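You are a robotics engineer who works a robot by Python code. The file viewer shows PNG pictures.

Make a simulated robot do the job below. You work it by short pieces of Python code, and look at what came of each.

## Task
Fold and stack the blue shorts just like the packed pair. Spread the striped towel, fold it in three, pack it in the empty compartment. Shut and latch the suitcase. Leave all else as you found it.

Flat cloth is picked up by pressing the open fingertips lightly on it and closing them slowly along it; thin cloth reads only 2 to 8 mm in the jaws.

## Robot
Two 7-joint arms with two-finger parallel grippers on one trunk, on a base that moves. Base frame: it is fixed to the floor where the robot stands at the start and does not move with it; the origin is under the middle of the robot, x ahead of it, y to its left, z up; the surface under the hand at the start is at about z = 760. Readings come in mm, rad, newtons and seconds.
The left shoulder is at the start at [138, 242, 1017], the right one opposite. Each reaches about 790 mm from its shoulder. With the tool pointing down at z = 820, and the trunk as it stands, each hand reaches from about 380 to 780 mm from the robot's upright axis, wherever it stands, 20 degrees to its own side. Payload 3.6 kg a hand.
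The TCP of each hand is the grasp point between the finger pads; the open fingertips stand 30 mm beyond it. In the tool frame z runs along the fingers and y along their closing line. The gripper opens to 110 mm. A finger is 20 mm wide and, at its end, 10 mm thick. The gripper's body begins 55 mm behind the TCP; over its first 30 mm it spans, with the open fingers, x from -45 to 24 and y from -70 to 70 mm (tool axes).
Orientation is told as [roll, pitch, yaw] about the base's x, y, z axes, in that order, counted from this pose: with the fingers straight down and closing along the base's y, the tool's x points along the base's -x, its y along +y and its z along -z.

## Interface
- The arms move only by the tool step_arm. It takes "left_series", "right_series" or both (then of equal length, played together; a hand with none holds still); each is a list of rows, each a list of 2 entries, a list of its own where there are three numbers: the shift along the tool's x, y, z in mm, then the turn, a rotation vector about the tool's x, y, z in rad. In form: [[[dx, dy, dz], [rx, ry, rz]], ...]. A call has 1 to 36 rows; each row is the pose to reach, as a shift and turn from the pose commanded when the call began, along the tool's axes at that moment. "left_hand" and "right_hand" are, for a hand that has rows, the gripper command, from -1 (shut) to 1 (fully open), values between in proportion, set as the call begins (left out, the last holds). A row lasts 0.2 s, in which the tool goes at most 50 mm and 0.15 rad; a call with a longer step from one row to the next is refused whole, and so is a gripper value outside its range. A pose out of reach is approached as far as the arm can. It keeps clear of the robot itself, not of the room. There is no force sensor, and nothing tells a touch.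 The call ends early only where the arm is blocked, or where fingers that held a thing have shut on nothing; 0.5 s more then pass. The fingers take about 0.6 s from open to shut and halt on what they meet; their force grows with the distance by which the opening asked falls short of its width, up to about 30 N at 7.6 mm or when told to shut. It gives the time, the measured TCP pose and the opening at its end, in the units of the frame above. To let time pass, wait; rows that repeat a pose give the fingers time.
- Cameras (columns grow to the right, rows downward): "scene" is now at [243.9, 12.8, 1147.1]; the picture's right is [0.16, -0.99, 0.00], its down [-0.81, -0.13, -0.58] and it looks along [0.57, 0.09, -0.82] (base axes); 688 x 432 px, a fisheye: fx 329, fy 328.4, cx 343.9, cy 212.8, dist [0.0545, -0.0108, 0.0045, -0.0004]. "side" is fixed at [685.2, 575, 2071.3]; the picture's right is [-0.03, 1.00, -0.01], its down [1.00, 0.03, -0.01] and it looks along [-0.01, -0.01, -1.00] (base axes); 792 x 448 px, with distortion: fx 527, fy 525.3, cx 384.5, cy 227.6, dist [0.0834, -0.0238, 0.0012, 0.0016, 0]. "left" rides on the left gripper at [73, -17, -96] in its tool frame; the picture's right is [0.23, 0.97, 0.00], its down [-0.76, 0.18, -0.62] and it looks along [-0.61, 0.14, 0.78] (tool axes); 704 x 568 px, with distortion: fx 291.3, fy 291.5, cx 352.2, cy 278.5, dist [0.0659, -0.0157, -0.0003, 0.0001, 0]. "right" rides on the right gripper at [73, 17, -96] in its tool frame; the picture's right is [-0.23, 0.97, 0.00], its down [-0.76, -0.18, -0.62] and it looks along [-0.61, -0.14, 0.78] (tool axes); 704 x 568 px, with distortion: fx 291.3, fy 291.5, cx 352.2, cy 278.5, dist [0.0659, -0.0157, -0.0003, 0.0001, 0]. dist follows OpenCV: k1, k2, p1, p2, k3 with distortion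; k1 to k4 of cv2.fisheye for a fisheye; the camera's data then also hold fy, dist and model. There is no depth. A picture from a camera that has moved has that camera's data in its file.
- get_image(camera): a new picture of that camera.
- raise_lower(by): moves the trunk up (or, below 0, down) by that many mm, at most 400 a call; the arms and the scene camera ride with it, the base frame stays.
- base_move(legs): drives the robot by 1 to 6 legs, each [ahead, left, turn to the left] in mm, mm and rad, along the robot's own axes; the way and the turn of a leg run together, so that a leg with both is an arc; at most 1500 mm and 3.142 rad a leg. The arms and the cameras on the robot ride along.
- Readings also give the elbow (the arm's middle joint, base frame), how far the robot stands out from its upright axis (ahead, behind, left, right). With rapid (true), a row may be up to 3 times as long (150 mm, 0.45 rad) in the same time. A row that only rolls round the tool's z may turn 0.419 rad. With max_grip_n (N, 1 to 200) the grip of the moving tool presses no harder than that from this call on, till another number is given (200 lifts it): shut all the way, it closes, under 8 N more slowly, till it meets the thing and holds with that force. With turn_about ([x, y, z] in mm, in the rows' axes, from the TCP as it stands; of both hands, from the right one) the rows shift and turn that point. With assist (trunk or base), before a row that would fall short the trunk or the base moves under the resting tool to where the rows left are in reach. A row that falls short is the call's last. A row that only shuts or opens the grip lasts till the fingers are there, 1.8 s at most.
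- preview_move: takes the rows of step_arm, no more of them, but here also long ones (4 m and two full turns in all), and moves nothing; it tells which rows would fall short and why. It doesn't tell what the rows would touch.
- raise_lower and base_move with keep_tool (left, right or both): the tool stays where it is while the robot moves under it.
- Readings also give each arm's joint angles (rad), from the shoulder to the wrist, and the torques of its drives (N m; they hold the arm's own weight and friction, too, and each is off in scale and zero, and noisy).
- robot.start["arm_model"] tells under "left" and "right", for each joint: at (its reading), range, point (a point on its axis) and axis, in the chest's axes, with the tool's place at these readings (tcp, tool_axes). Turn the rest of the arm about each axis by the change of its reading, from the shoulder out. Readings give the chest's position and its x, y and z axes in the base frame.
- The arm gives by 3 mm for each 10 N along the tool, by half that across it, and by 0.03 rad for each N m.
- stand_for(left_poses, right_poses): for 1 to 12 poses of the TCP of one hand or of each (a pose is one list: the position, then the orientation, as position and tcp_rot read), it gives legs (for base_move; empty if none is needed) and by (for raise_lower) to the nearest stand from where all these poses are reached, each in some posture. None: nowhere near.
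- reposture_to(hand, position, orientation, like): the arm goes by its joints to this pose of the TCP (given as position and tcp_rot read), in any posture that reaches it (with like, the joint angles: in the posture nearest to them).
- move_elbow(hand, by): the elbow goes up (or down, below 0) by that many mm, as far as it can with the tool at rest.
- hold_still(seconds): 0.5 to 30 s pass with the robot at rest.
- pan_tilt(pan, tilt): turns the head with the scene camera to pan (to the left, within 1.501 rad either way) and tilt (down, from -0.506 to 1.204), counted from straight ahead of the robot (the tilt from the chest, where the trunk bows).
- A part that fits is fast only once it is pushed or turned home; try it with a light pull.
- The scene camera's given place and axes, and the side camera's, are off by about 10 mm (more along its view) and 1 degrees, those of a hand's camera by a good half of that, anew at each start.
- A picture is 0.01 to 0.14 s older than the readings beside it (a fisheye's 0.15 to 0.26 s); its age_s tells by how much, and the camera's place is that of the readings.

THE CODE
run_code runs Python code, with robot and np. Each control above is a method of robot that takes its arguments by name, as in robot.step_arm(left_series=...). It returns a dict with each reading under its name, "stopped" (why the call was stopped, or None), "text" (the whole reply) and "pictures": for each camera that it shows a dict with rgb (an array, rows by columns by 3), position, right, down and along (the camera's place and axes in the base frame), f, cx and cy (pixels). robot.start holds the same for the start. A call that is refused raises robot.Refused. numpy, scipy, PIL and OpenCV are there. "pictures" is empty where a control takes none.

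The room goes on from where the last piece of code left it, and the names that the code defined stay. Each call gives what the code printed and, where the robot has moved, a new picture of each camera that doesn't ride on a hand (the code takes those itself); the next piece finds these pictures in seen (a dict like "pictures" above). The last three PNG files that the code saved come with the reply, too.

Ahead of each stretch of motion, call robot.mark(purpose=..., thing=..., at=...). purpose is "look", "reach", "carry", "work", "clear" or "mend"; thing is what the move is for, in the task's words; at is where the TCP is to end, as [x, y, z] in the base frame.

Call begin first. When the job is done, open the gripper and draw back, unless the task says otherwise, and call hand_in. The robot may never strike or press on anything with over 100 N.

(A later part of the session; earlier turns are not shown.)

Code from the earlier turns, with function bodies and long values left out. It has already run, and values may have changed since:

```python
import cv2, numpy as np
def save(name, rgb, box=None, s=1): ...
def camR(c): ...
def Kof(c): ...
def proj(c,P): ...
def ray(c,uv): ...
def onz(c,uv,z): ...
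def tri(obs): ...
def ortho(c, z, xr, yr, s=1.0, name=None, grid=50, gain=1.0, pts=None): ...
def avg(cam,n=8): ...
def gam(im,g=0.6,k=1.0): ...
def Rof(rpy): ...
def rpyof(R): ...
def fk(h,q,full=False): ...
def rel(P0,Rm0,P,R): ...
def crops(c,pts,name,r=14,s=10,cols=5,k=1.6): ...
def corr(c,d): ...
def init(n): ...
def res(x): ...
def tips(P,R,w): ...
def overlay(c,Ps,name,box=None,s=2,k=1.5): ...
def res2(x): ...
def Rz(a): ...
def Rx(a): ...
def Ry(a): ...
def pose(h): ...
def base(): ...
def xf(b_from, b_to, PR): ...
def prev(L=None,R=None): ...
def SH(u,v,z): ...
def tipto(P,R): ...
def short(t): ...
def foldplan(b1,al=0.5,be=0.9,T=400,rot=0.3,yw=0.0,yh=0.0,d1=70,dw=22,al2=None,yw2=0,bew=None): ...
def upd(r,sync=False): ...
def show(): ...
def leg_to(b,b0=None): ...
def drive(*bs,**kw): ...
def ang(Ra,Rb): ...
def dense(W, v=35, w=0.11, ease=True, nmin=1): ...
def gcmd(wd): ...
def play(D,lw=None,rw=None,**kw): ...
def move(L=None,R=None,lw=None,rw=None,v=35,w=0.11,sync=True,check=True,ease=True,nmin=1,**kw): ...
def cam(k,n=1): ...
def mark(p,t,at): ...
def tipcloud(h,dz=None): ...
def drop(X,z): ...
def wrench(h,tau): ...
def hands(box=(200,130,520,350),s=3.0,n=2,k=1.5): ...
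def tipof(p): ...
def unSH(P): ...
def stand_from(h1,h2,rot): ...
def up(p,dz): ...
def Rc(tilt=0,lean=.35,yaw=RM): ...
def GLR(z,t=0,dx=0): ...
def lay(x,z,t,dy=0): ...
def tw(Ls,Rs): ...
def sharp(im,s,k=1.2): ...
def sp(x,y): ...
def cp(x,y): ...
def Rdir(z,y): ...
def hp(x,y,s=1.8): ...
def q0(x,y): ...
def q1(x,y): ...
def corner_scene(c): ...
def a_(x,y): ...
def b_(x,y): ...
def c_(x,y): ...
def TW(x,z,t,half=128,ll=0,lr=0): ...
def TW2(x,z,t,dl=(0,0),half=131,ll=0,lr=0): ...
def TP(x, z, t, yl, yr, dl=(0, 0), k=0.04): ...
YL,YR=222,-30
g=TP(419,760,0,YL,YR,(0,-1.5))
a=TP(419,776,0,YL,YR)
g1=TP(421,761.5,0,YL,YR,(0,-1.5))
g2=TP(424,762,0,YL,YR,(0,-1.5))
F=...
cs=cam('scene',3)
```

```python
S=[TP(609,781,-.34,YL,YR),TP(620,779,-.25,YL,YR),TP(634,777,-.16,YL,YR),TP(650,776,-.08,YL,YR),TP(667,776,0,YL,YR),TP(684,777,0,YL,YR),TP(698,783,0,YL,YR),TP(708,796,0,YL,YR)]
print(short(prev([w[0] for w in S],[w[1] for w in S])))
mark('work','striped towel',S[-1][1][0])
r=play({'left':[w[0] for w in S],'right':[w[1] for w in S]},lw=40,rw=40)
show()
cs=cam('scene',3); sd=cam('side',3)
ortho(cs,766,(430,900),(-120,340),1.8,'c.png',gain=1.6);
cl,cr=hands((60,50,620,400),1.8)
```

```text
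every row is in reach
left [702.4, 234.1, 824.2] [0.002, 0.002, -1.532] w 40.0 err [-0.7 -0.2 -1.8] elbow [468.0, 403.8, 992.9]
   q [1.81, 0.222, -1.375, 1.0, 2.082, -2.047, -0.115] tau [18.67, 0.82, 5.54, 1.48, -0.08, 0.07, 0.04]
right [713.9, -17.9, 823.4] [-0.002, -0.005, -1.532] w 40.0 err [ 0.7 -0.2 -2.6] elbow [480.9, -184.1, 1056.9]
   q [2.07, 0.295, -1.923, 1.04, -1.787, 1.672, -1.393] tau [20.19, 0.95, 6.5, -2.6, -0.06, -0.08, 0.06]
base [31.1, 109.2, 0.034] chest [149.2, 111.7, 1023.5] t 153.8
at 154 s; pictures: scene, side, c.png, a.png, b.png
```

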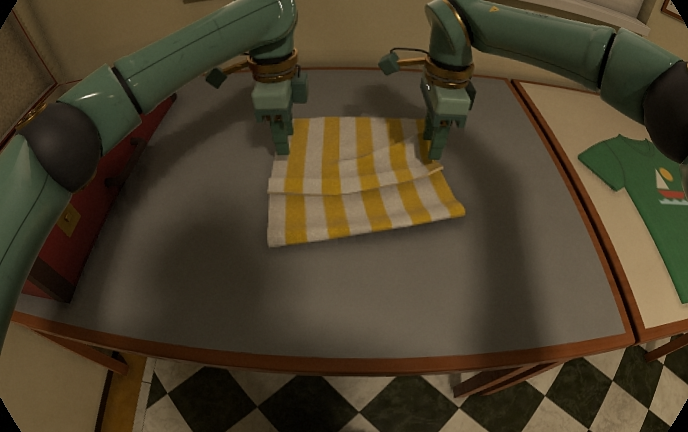

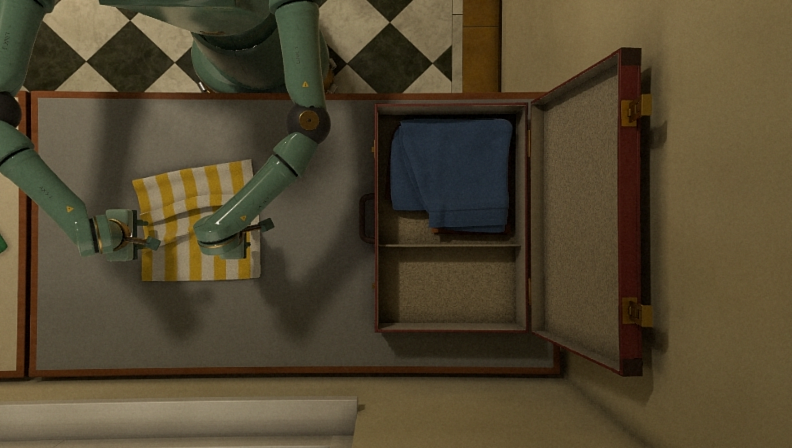

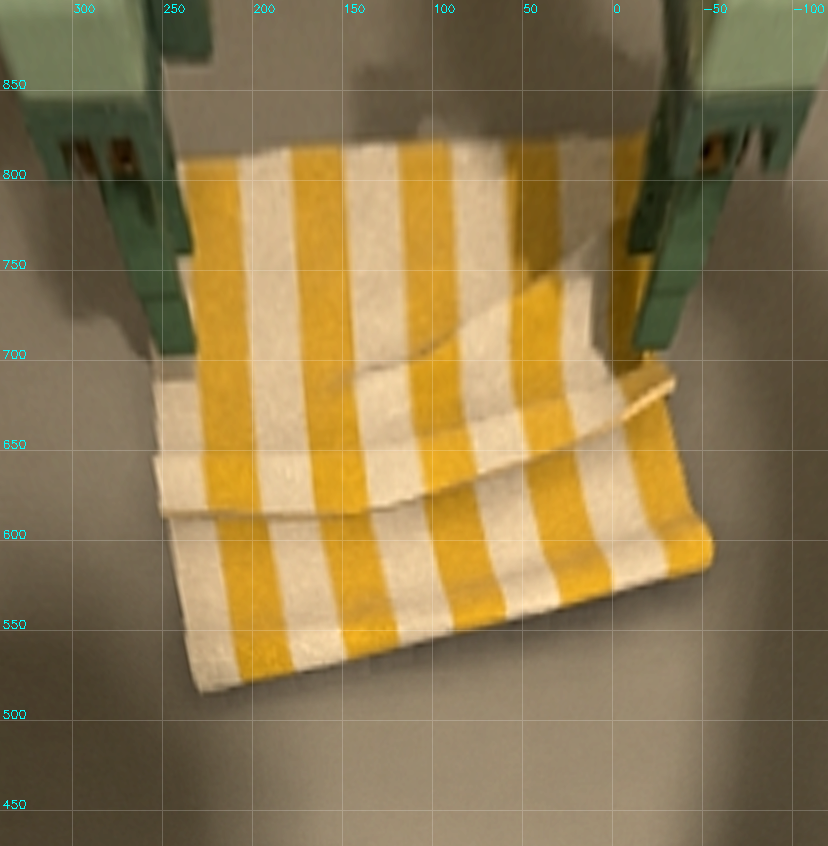

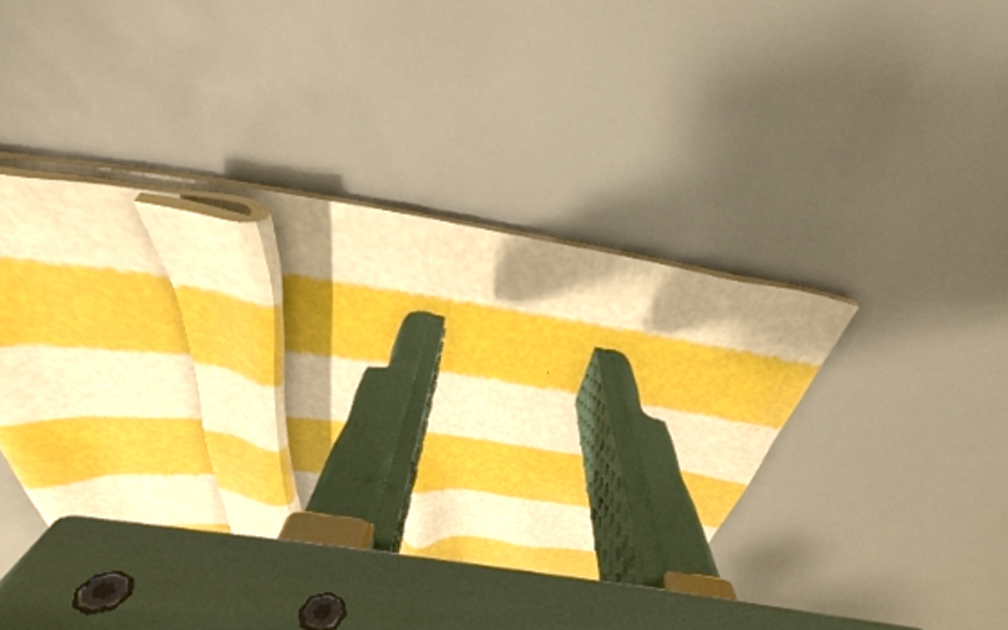

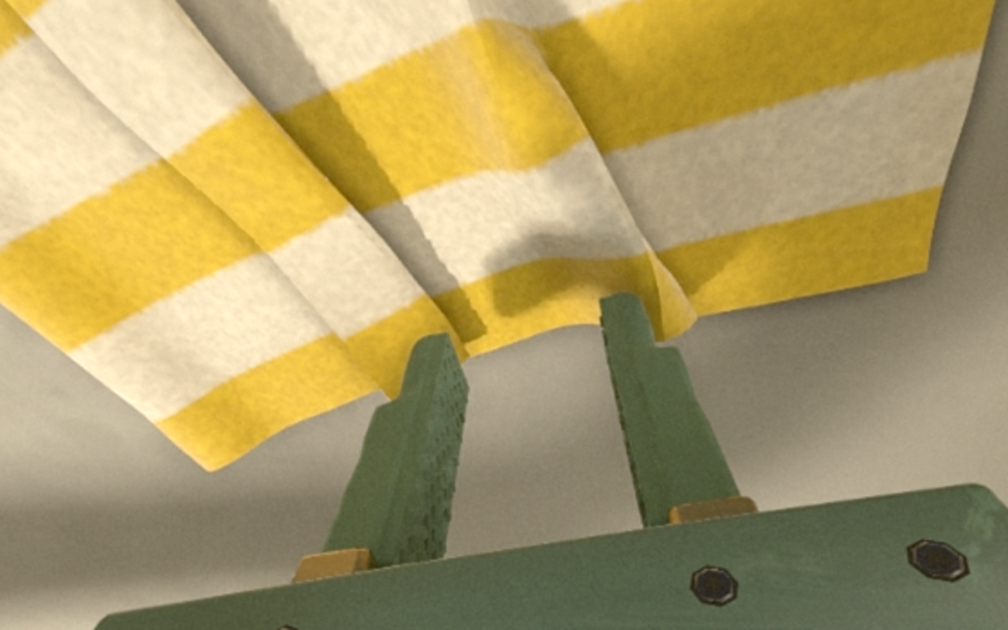

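```python
import linecache
ks=[k for k in linecache.cache if 'site-packages' not in k and '/lib/' not in k]
print(len(ks), ks[-30:])
print(TW.__code__.co_filename, TP.__code__.co_filename)
```

```text
85 ['code55', 'code56', 'code57', 'code58', 'code59', 'code60', 'code61', 'code62', 'code63', 'code64', 'code65', 'code66', 'code67', 'code68', 'code69', 'code70', 'code71', 'code72', 'code73', 'code74', 'code75', 'code76', 'code77', 'code78', 'code79', 'code80', 'code81', 'code82', 'code83', 'code84']
code63 code79
at 154 s; pictures: none, as the robot has not moved
```

```python
save('a.png',gam(cs['f32'],.7,1.5),(250,100,490,260),5); save('b.png',gam(sd['f32'],.7,1.5),(120,140,280,295),6)
cl=cam('left',2); save('c.png',gam(cl['f32'],.7,1.3),(0,60,360,400),3)
```

```text
at 154 s; pictures: a.png, b.png, c.png
```

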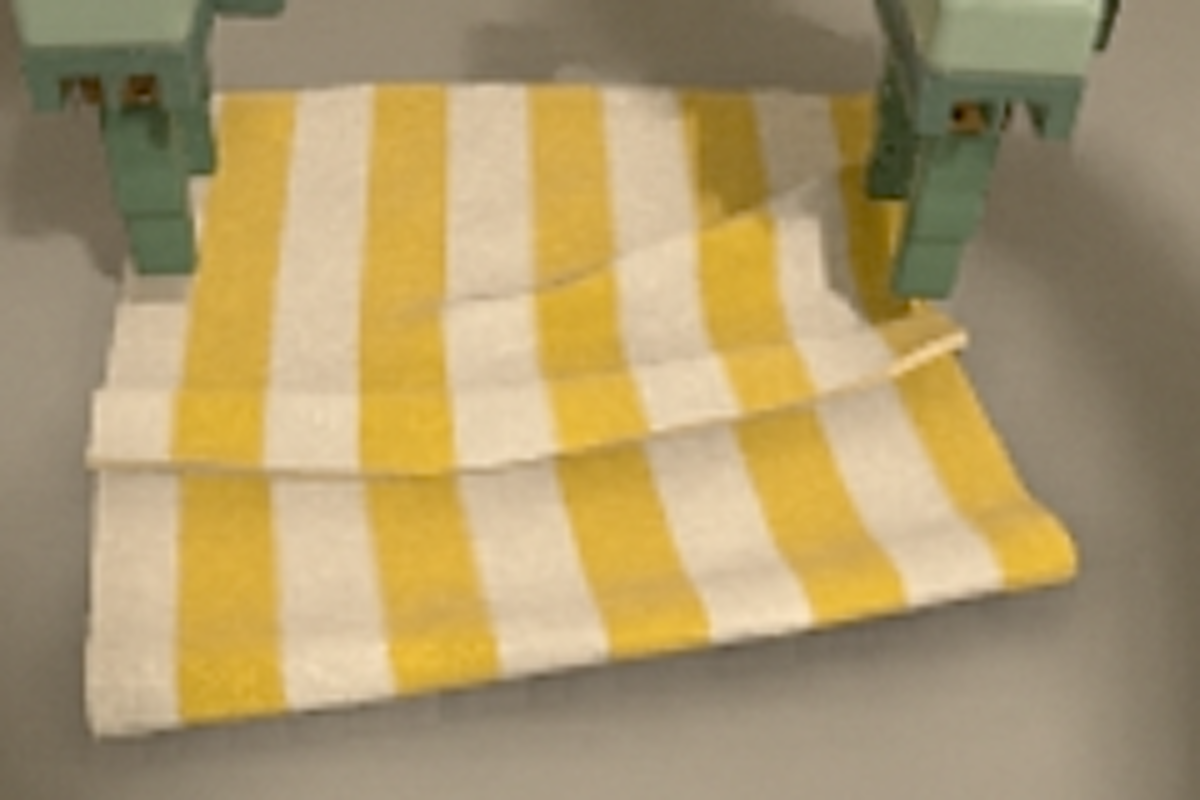

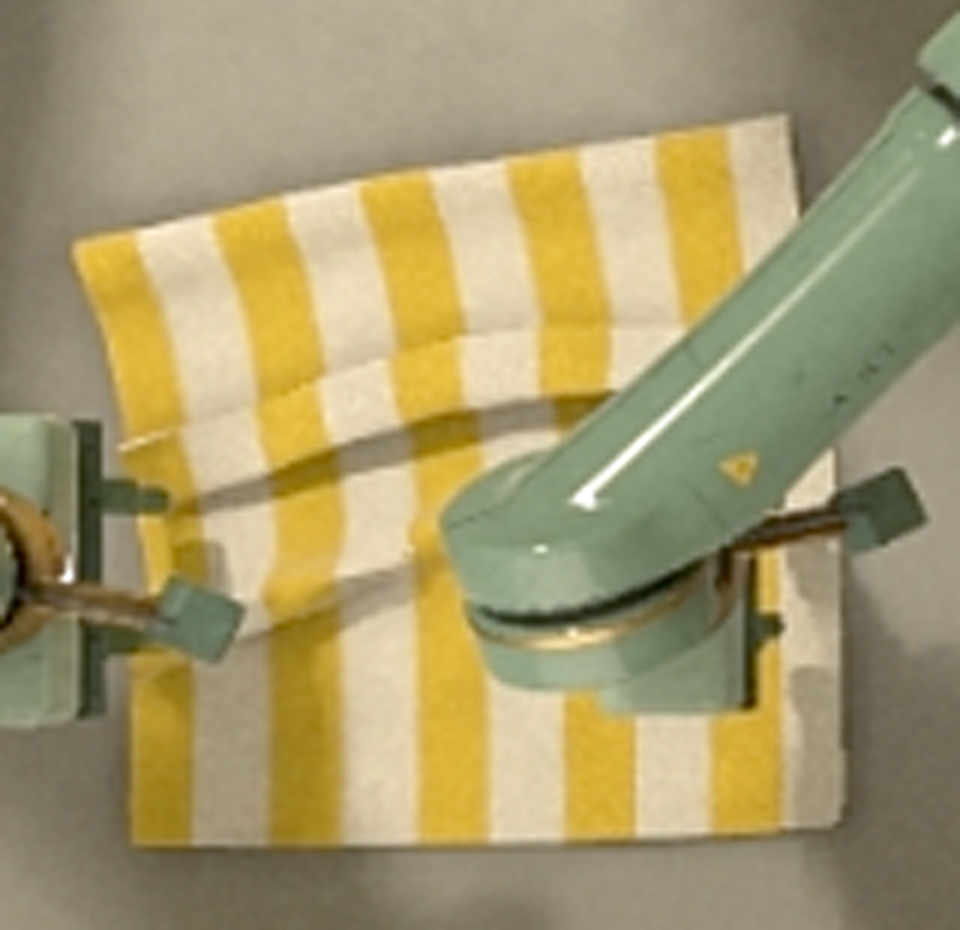

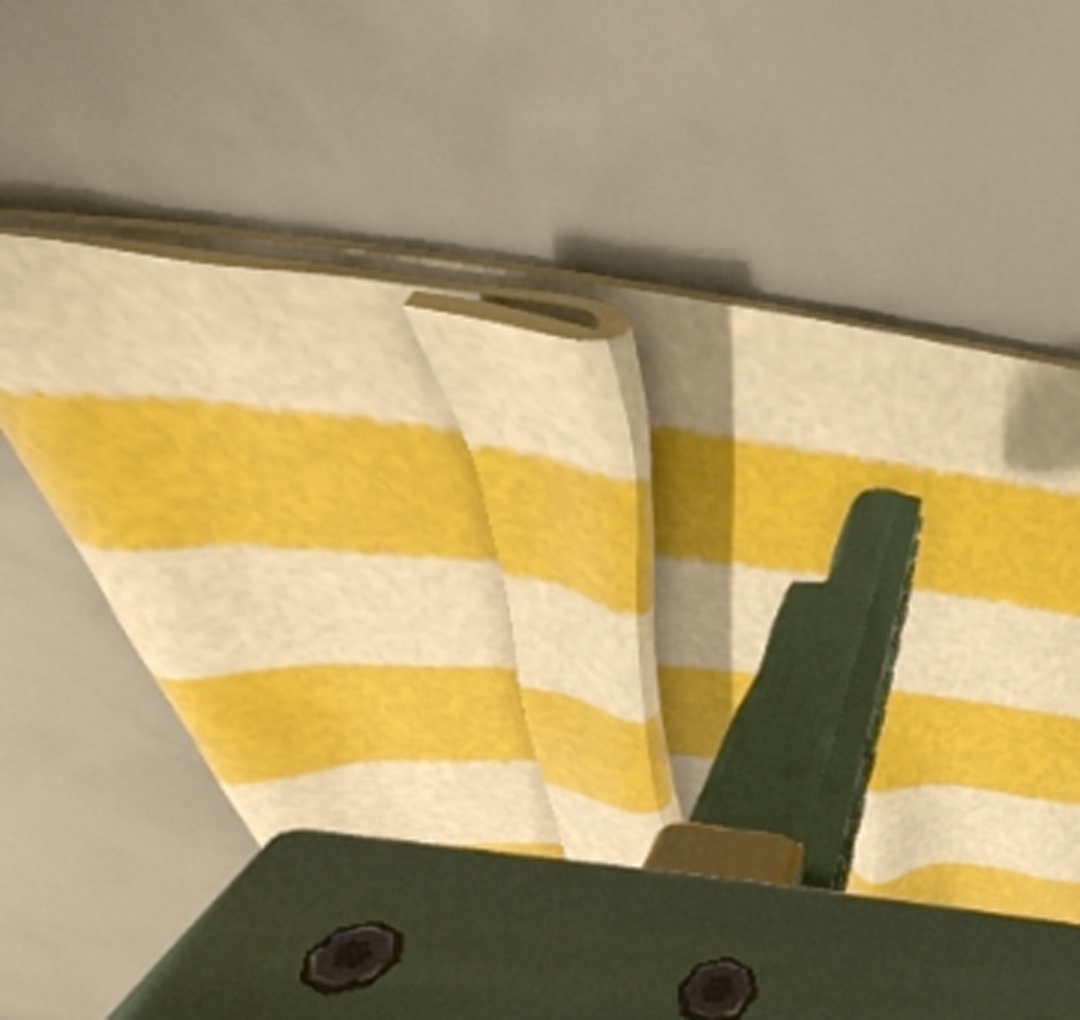

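```python
a_=lambda x,y:(250+x/5-.5,100+y/5-.5); b_=lambda x,y:(120+x/6-.5,140+y/6-.5); c_=lambda x,y:(x/3-.5,60+y/3-.5)
r_=lambda x,y:(60+x/1.8-.5,50+y/1.8-.5)
print('hem L edge',tri([(cl,c_(408,303)),(cs,a_(88,458))]))
print('hem L loop',tri([(cl,c_(618,332)),(cs,a_(95,392))]))
print('hem L edge s1',tri([(cl,c_(472,450)),(cs,a_(172,460))]))
print('hem L loop s1',tri([(cl,c_(640,478)),(cs,a_(178,390))]))
print('hem L edge s2',tri([(cl,c_(500,575)),(cs,a_(263,465))]))
print('hem R edge',tri([(sd,b_(122,447)),(cs,a_(967,338))]))
print('hem R edge s1',tri([(sd,b_(180,432)),(cs,a_(890,373)),(cr,r_(345,338))]))
print('fold L',onz(cs,a_(92,730),765),onz(sd,b_(787,116),765))
print('fold R',onz(cs,a_(1076,560),768),onz(sd,b_(74,244),768),onz(cr,r_(212,470),768))
print('far L',onz(sd,b_(843,825),763),onz(cl,(60+857/1.8,50+305/1.8),763))
print('far R',onz(sd,b_(133,846),763),onz(cr,r_(927,269),763))
```

```text
hem L edge (array([604.22280378, 245.28976552, 781.0485424 ]), [0.4, 0.4])
hem L loop (array([632.59478167, 249.02824269, 780.26954141]), [0.4, 0.4])
hem L edge s1 (array([607.62455682, 220.45449723, 777.38405938]), [0.3, 0.3])
hem L loop s1 (array([634.86039354, 223.33636141, 779.2749945 ]), [0.2, 0.2])
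hem L edge s2 (array([608.14356408, 193.04582528, 775.51908511]), [0.1, 0.1])
hem R edge (array([665.0785764 , -26.20912468, 786.56648752]), [0.6, 0.6])
hem R edge s1 (array([658.06398057,  -7.00559098, 778.74673569]), [0.4, 5.3, 5.7])
fold L [[517.98901651 230.63608806 765.        ]] [[519.2320963  228.69268195 765.        ]]
fold R [[590.29320842 -54.88127343 768.        ]] [[582.43443512 -56.09203678 768.        ]] [[576.91399185 -65.13005771 768.        ]]
far L [[811.33346733 261.0794383  763.        ]] [[808.29069129 260.84267524 763.        ]]
far R [[827.75620661 -25.79147769 763.        ]] [[832.75982216 -34.7246484  763.        ]]
at 154 s; pictures: none, as the robot has not moved
```

```python
RL=Rc(.08,0,.17); RR=Rc(.08,0,.24)
PL=np.array([540,216.5,760.]); PR=np.array([596.5,-37,760.])
mark('mend','striped towel',tipto(PR+[0,0,30],RR)[0])
r=move([tipto([620,228,815],Rc(.04,0,.1)),tipto(PL+[0,0,32],RL)],[tipto([655,-26,815],Rc(.04,0,.14)),tipto(PR+[0,0,32],RR)],lw=44,rw=44,v=32)
show()
cl,cr=hands((180,110,520,350),3)
for h,c,P,R,n in(('left',cl,PL,RL,'a.png'),('right',cr,PR,RR,'b.png')):
    p=tipto(P+[0,0,5],R); overlay(c,tips(p[0],p[1],44),n,(180,110,520,350),3)
```

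```text
left [538.3, 216.8, 822.1] [0.08, -0.004, -1.4] w 44.2 err [0.7 0.7 0.2] elbow [441.1, 492.0, 1004.8]
   q [1.861, 0.52, -1.534, 1.937, 2.089, -1.941, 0.616] tau [13.59, -0.01, 6.44, -0.01, 0.08, -0.03, 0.09]
right [593.2, -37.8, 821.8] [0.084, -0.002, -1.335] w 44.2 err [-1.  -0.2 -0.1] elbow [439.0, -288.1, 1074.0]
   q [2.159, 0.649, -1.916, 1.833, -1.941, 1.532, -1.075] tau [15.5, -0.99, 7.84, -1.91, 0.11, 0.0, -0.03]
base [31.2, 109.2, 0.034] chest [149.1, 111.8, 1023.5] t 155.6
at 156 s; pictures: scene, side, a.png, b.png
```

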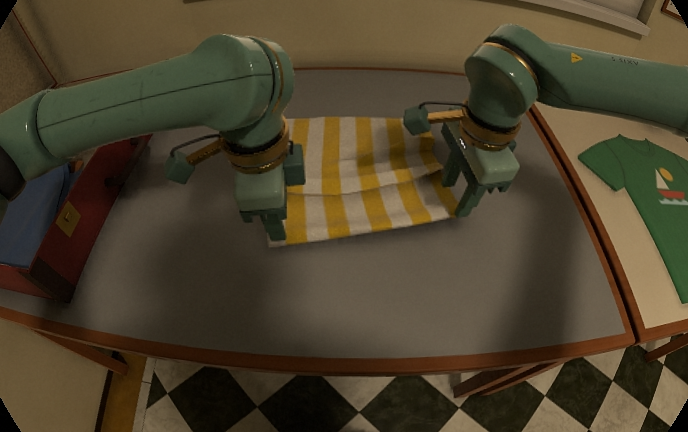

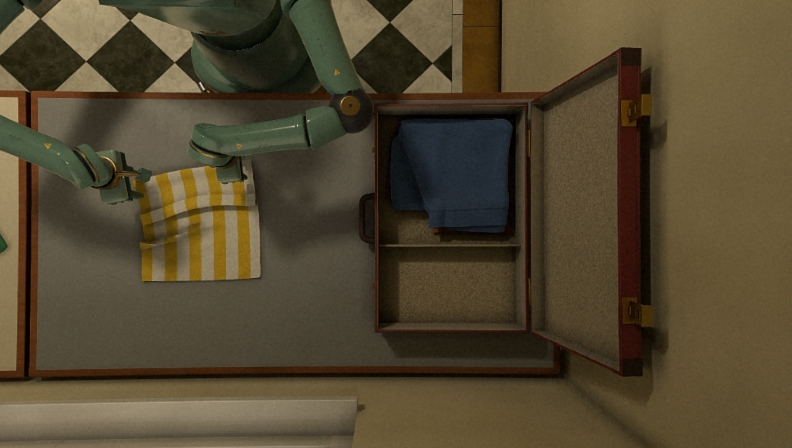

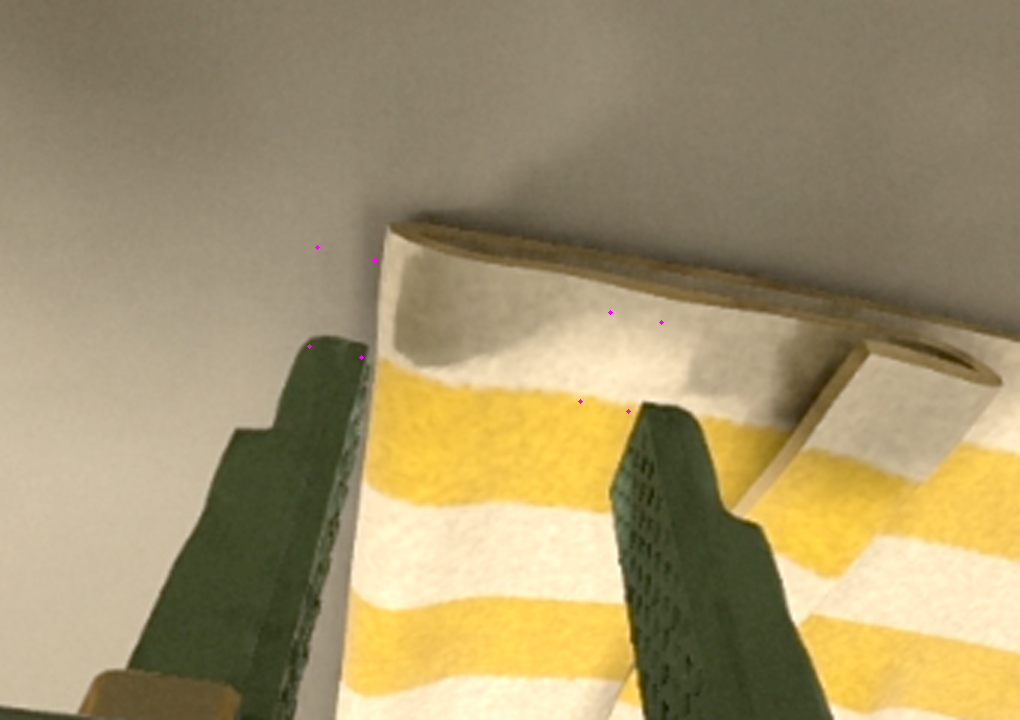

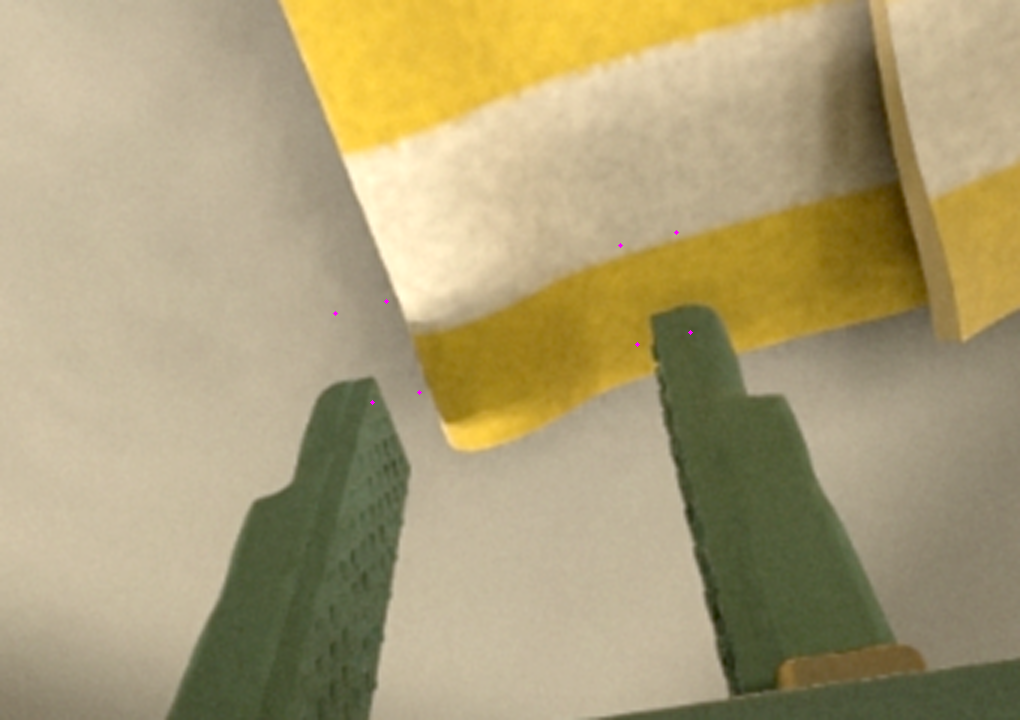

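```python
PL=np.array([539,216.5,761.5]); PR=np.array([595,-35,763.])
mark('mend','striped towel',tipto(PR,RR)[0])
r=move([tipto(PL,RL)],[tipto(PR,RR)],v=13)
show()
if r and not r.get('stopped'):
    dl=np.array([np.cos(.17),np.sin(.17),0]); dr=np.array([np.cos(.24),np.sin(.24),0])
    L=[tipto(PL+dl*d+[0,0,z],RL) for d,z in((1,0),(4,0),(7,0),(8,0),(8,0))]; R=[tipto(PR+dr*d+[0,0,z],RR) for d,z in((1,0),(4,0),(7,0),(8,0),(8,0))]
    r=play({'left':L,'right':R},lw=0,rw=0,max_grip_n=30); show()
cl,cr=hands((180,110,520,350),3)
```

```text
left [536.0, 216.0, 792.7] [0.082, -0.003, -1.4] w 44.2 err [-0.6 -0.1  1.3] elbow [439.1, 492.1, 981.0]
   q [1.777, 0.518, -1.532, 1.937, 2.0, -1.929, 0.611] tau [13.03, 0.58, 5.8, 0.54, 0.28, 0.07, 0.02]
right [593.3, -35.7, 795.7] [0.082, 0.0, -1.328] w 44.2 err [ 0.6 -0.1  2.8] elbow [444.2, -284.0, 1063.0]
   q [2.121, 0.634, -1.95, 1.822, -1.955, 1.468, -1.044] tau [12.82, -0.87, 6.3, -1.13, 0.41, 0.0, -0.05]
base [31.2, 109.1, 0.034] chest [148.8, 111.7, 1023.1] t 156.9
left [542.9, 216.5, 793.6] [0.077, 0.001, -1.4] w 10.4 err [-1.6 -0.9  2.2] elbow [440.1, 488.9, 981.2]
   q [1.778, 0.51, -1.529, 1.902, 2.009, -1.932, 0.585] tau [12.55, 0.26, 5.3, -0.24, -0.26, -0.19, -0.02]
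right [599.0, -33.1, 797.0] [0.081, 0.005, -1.328] w 9.6 err [-1.4  0.6  4.1] elbow [446.0, -279.9, 1063.1]
   q [2.117, 0.62, -1.944, 1.791, -1.941, 1.47, -1.066] tau [13.48, -0.07, 5.66, -2.05, -0.39, -0.25, 0.0]
base [31.1, 109.2, 0.034] chest [148.0, 112.1, 1023.1] t 158.0
at 158 s; pictures: scene, side, a.png, b.png
```

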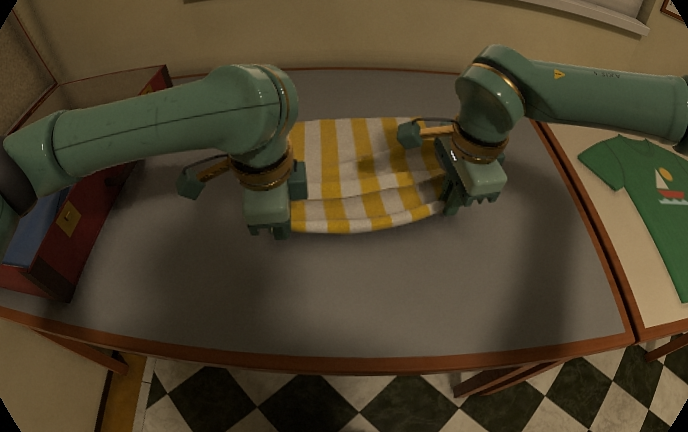

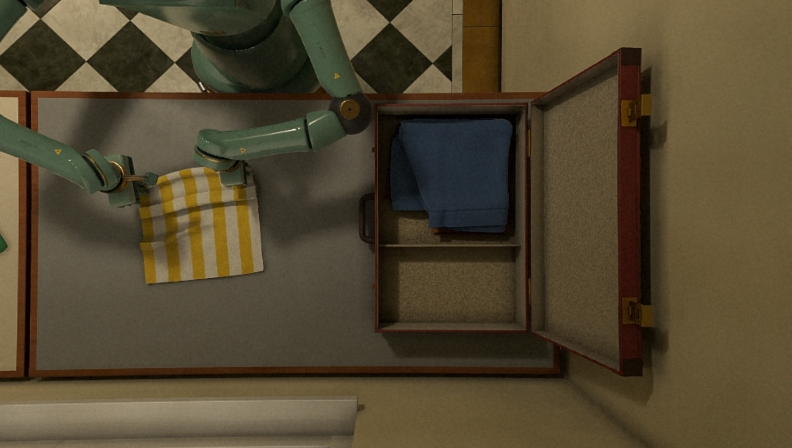

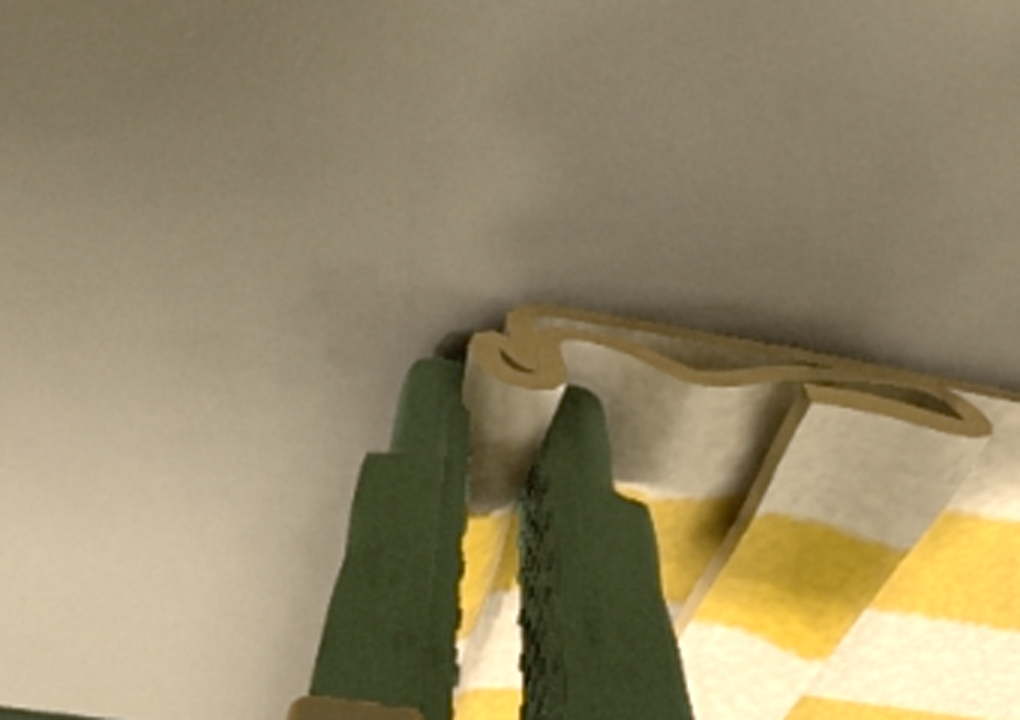

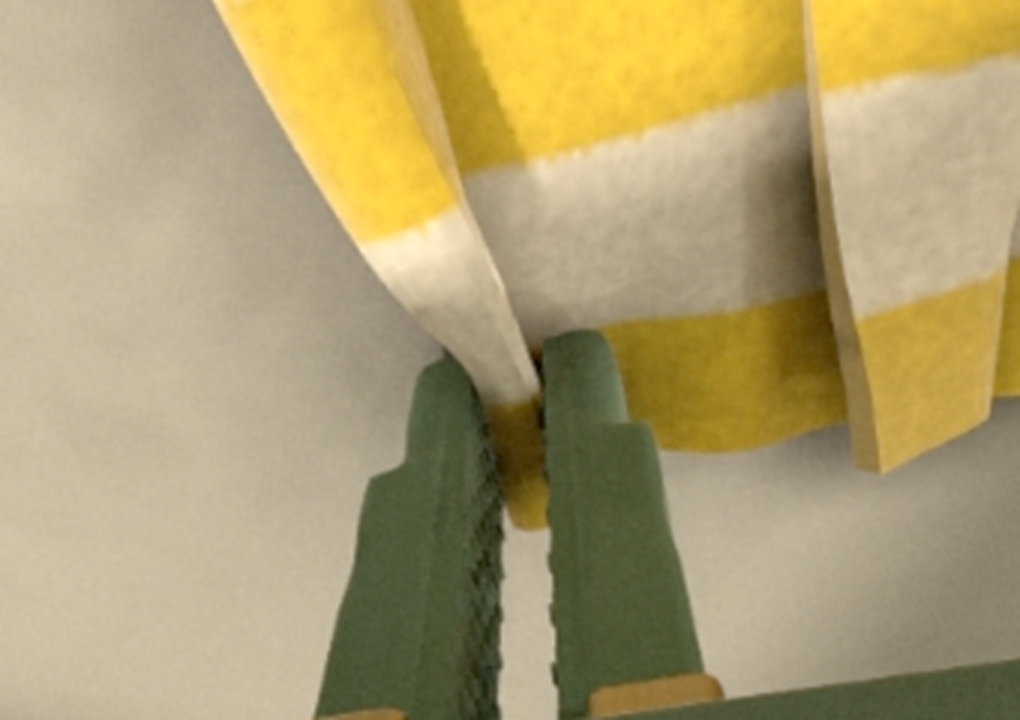

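```python
YL,YR=224,-31
e=TP(640,925,.15,YL,YR)
m1=(tipto([560,220,810],Rc(.08,0,.14)),tipto([603,-31,810],Rc(.08,0,.18)))
m2=(tipto([598,227,875],Rc(.1,0,.08)),tipto([620,-27,875],Rc(.1,0,.1)))
print(tw([m1[0],m2[0],e[0]],[m1[1],m2[1],e[1]]))
mark('mend','striped towel',e[1][0])
r=move([m1[0],m2[0],e[0]],[m1[1],m2[1],e[1]],v=28)
show()
cs=cam('scene',2); sd=cam('side',2)
cl,cr=hands((100,60,600,400),2)
save('c.png',gam(sd['f32'],.7,1.5),(90,140,300,305),5)
```

```text
[255, 255, 255]
left [631.7, 233.2, 952.8] [0.154, -0.002, -1.531] w 9.6 err [ 1.1 -0.2 -1.9] elbow [447.1, 467.0, 1071.9]
   q [2.082, 0.431, -1.424, 1.525, 2.325, -2.142, 0.276] tau [16.15, 0.74, 7.21, -0.86, -0.21, -0.08, 0.02]
right [643.6, -22.4, 950.6] [0.147, 0.002, -1.527] w 8.8 err [ 2.8 -0.8 -4.1] elbow [437.2, -252.1, 1138.0]
   q [2.377, 0.518, -1.864, 1.555, -1.824, 1.744, -1.141] tau [16.89, -0.92, 7.69, -3.9, -0.17, -0.15, 0.08]
base [31.1, 109.2, 0.034] chest [149.6, 112.0, 1022.9] t 160.2
at 161 s; pictures: scene, side, a.png, b.png, c.png
```

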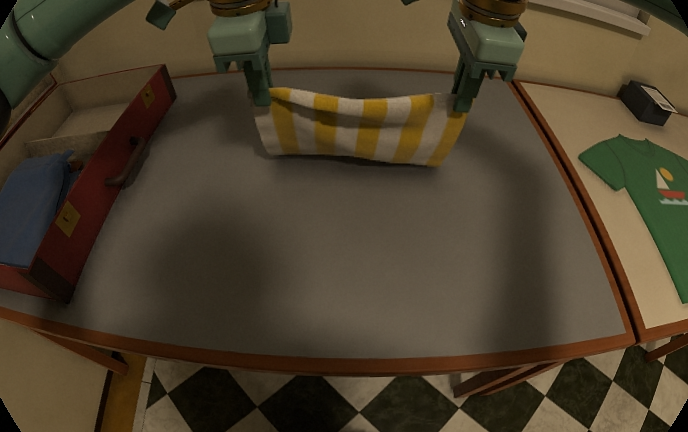

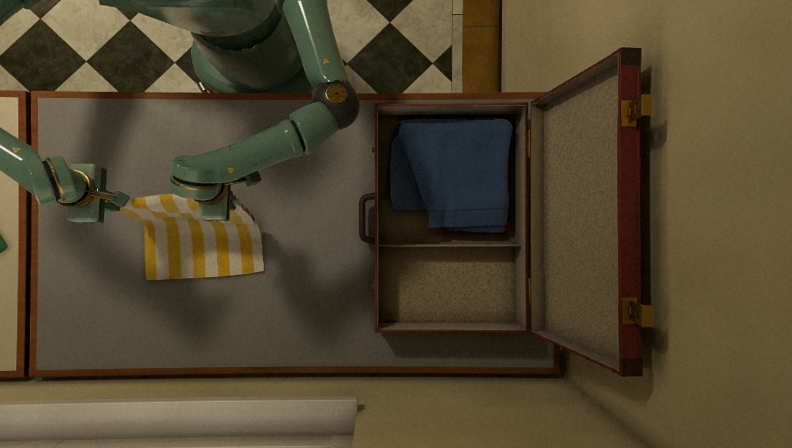

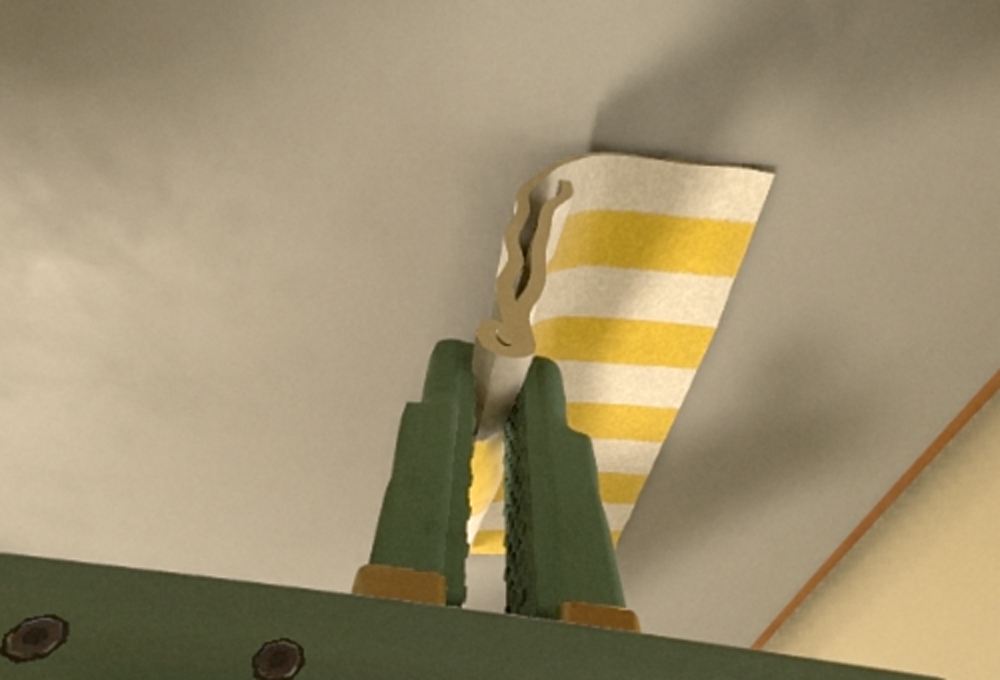

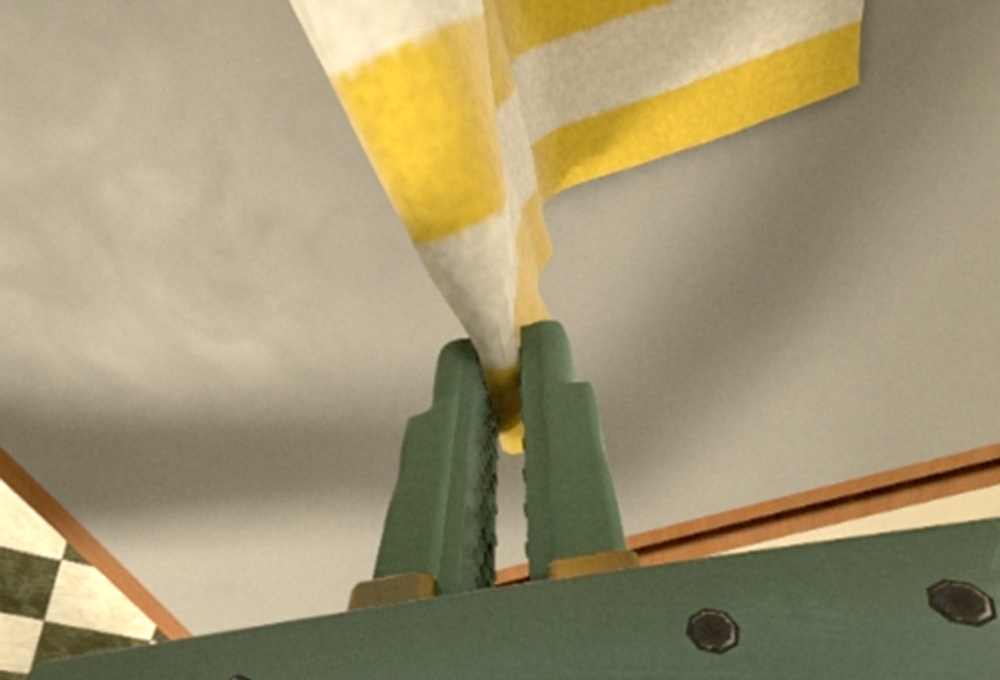

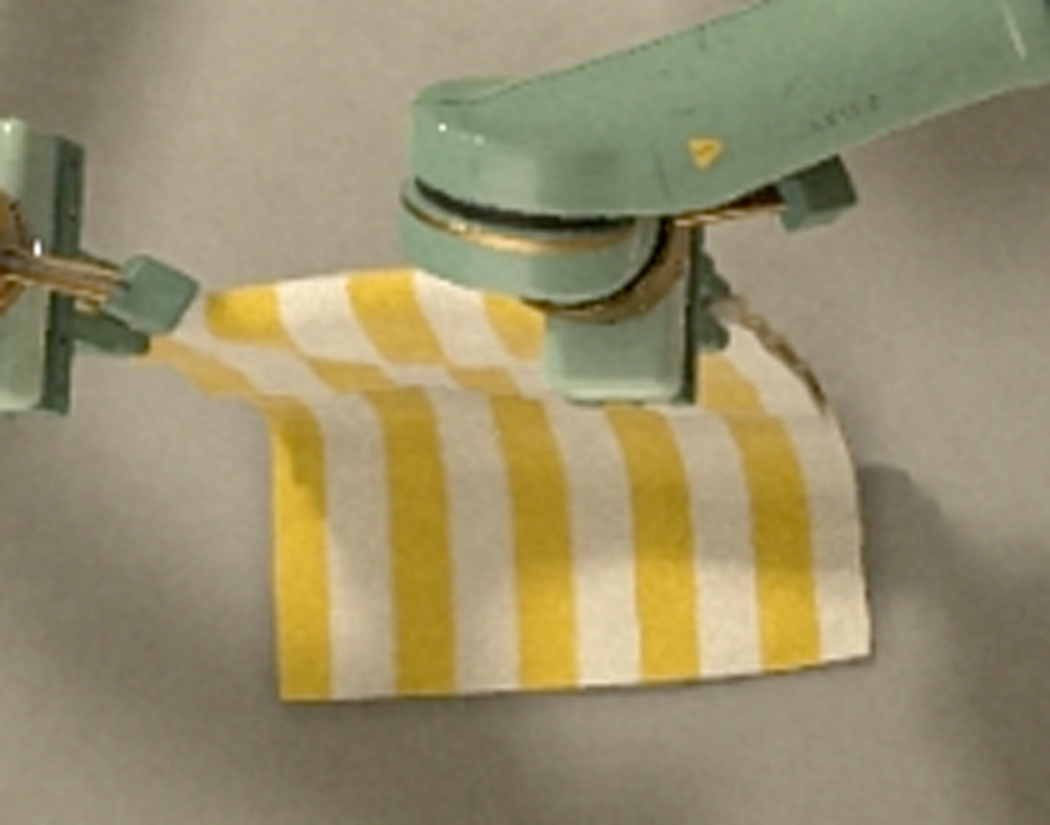

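```python
YL,YR=236,-19
F=[TP(595,886,.2,YL-6,YR-6),TP(540,835,.2,YL-2,YR-2),TP(497,792,.18,YL,YR),TP(468,777,.16,YL,YR)]
mark('mend','striped towel',F[-1][1][0])
r=move([w[0] for w in F],[w[1] for w in F],v=26)
show()
cs=cam('scene',2); sd=cam('side',2)
cl,cr=hands((100,60,640,400),1.9)
ortho(cs,766,(380,830),(-120,340),1.8,'c.png',gain=1.6);
```

```text
left [457.3, 239.7, 806.8] [0.159, 0.002, -1.534] w 9.6 err [-0.5  1.2  0.2] elbow [419.0, 526.8, 993.1]
   q [1.812, 0.649, -1.562, 2.327, 1.967, -1.963, 0.749] tau [12.11, 0.66, 6.25, -0.24, -0.05, -0.11, -0.03]
right [467.8, -16.5, 806.9] [0.16, -0.002, -1.536] w 8.8 err [-0.2 -0.   0.3] elbow [433.9, -296.1, 1072.8]
   q [2.157, 0.679, -1.925, 2.351, -2.194, 1.564, -0.356] tau [12.28, -0.74, 6.55, -0.59, -0.03, 0.01, 0.09]
base [31.1, 109.2, 0.034] chest [148.8, 111.9, 1023.9] t 163.4
at 163 s; pictures: scene, side, a.png, b.png, c.png
```

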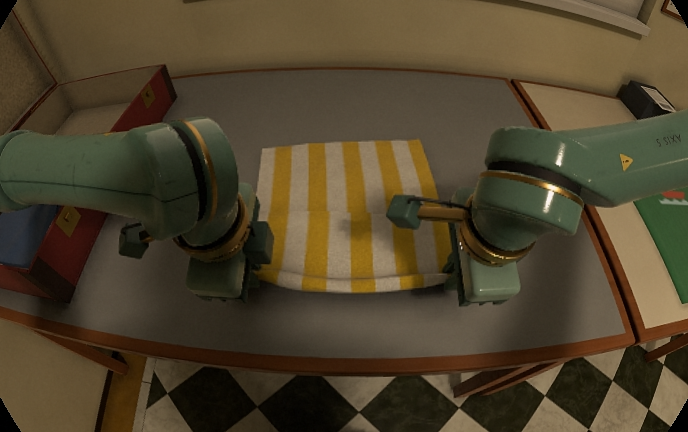

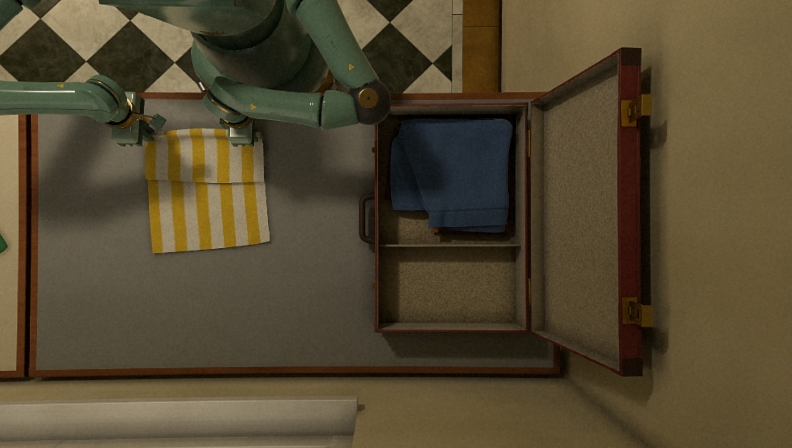

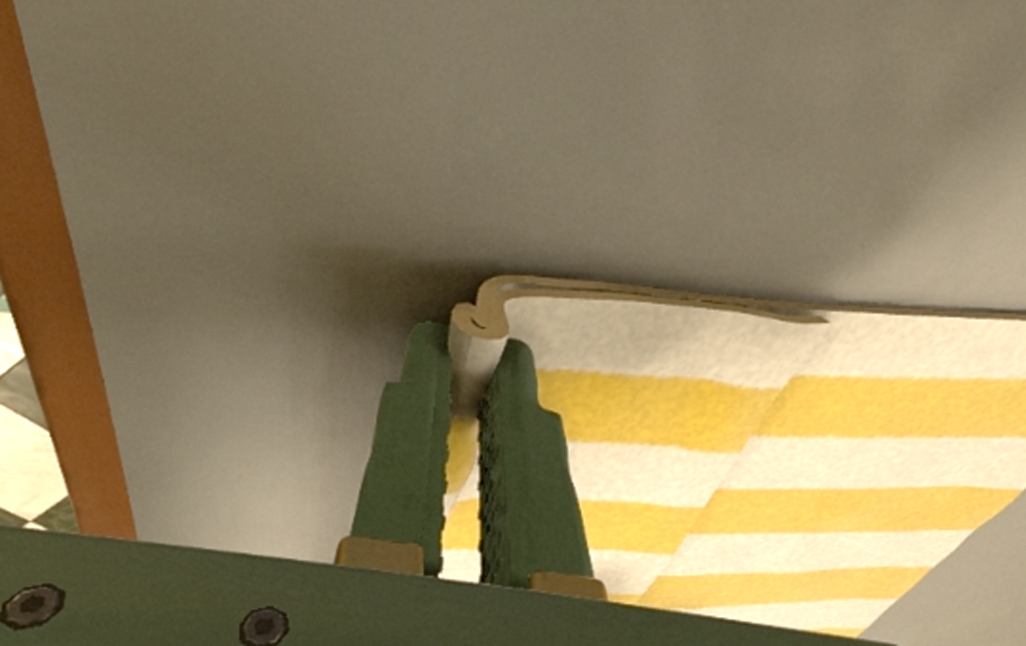

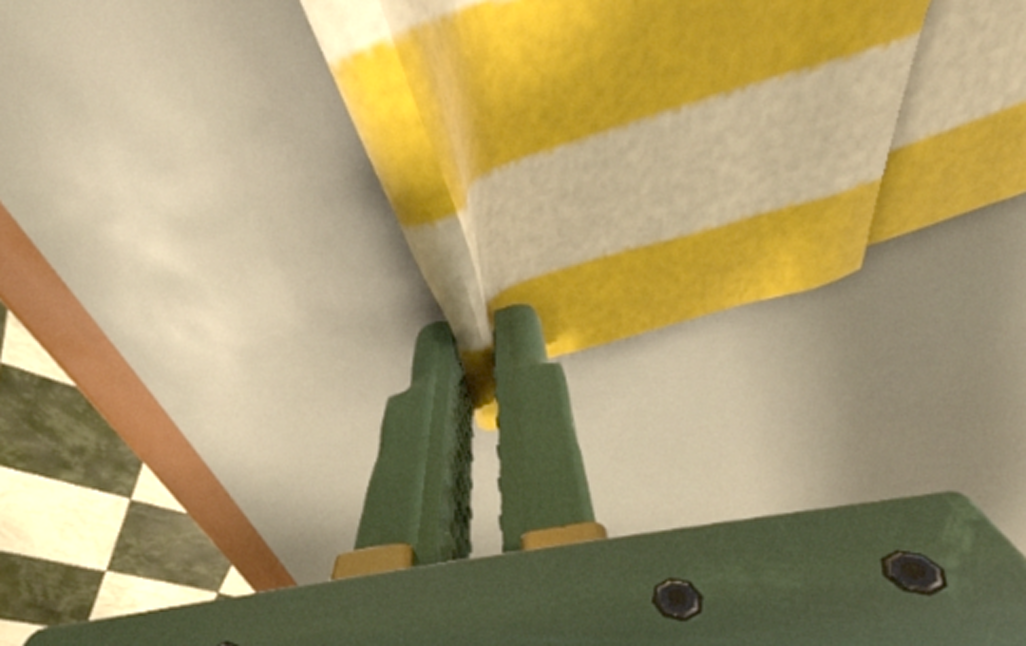

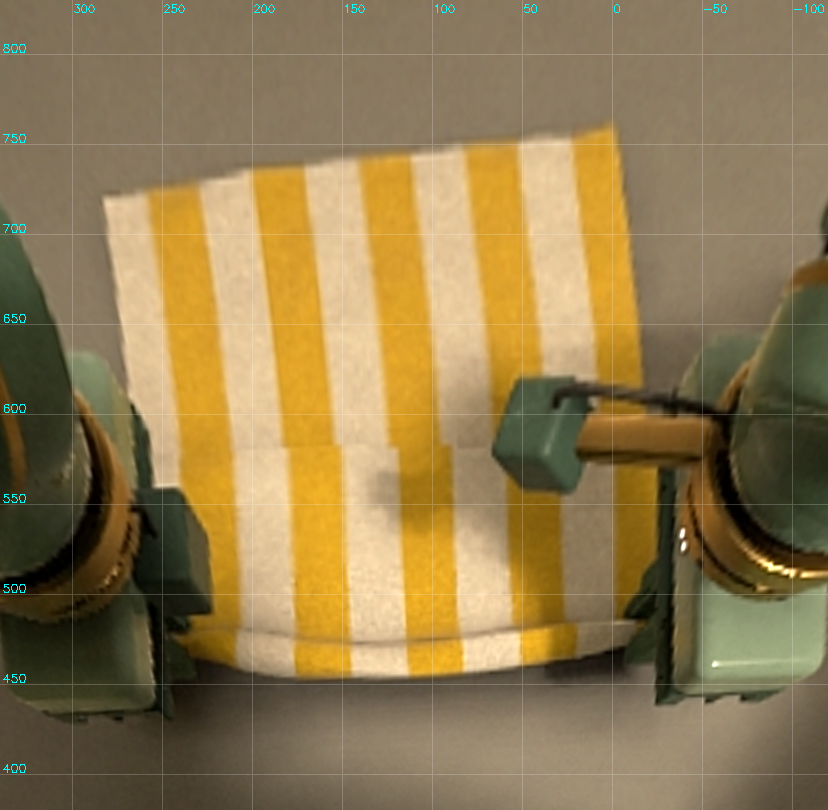

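```python
S=[TP(466,778,.16,YL,YR),TP(463,781,.16,YL,YR),TP(463,792,.14,YL,YR),TP(474,815,.1,YL+2,YR+2),TP(505,835,.06,YL+5,YR+4),TP(550,842,.02,YL+8,YR+7),TP(597,838,-.02,YL+11,YR+10),TP(644,826,-.04,YL+14,YR+13),TP(680,812,-.06,YL+15,YR+15),TP(700,803,-.06,YL+15,YR+17)]
print(short(prev([w[0] for w in S],[w[1] for w in S])))
mark('clear','striped towel',S[3][1][0])
r=play({'left':[w[0] for w in S[:4]],'right':[w[1] for w in S[:4]]},lw=58,rw=58)
show()
cs=cam('scene',2); sd=cam('side',2)
cl,cr=hands((100,60,640,400),1.9)
ortho(cs,766,(380,830),(-120,340),1.8,'c.png',gain=1.6);
```

```text
every row is in reach
left [465.2, 242.3, 845.2] [0.098, 0.0, -1.532] w 58.2 err [-0.3  1.5  0.3] elbow [419.1, 528.7, 1022.8]
   q [1.92, 0.656, -1.522, 2.265, 2.164, -1.972, 0.689] tau [11.92, 0.0, 5.98, -0.2, -0.13, -0.11, 0.02]
right [474.9, -13.6, 844.7] [0.1, 0.0, -1.536] w 58.0 err [-0.8  0.6 -0.2] elbow [428.9, -296.9, 1092.1]
   q [2.225, 0.684, -1.85, 2.283, -2.014, 1.62, -0.489] tau [13.59, -0.66, 6.98, -1.59, -0.08, -0.01, -0.01]
base [31.1, 109.2, 0.034] chest [148.9, 111.9, 1023.8] t 164.7
at 165 s; pictures: scene, side, a.png, b.png, c.png
```

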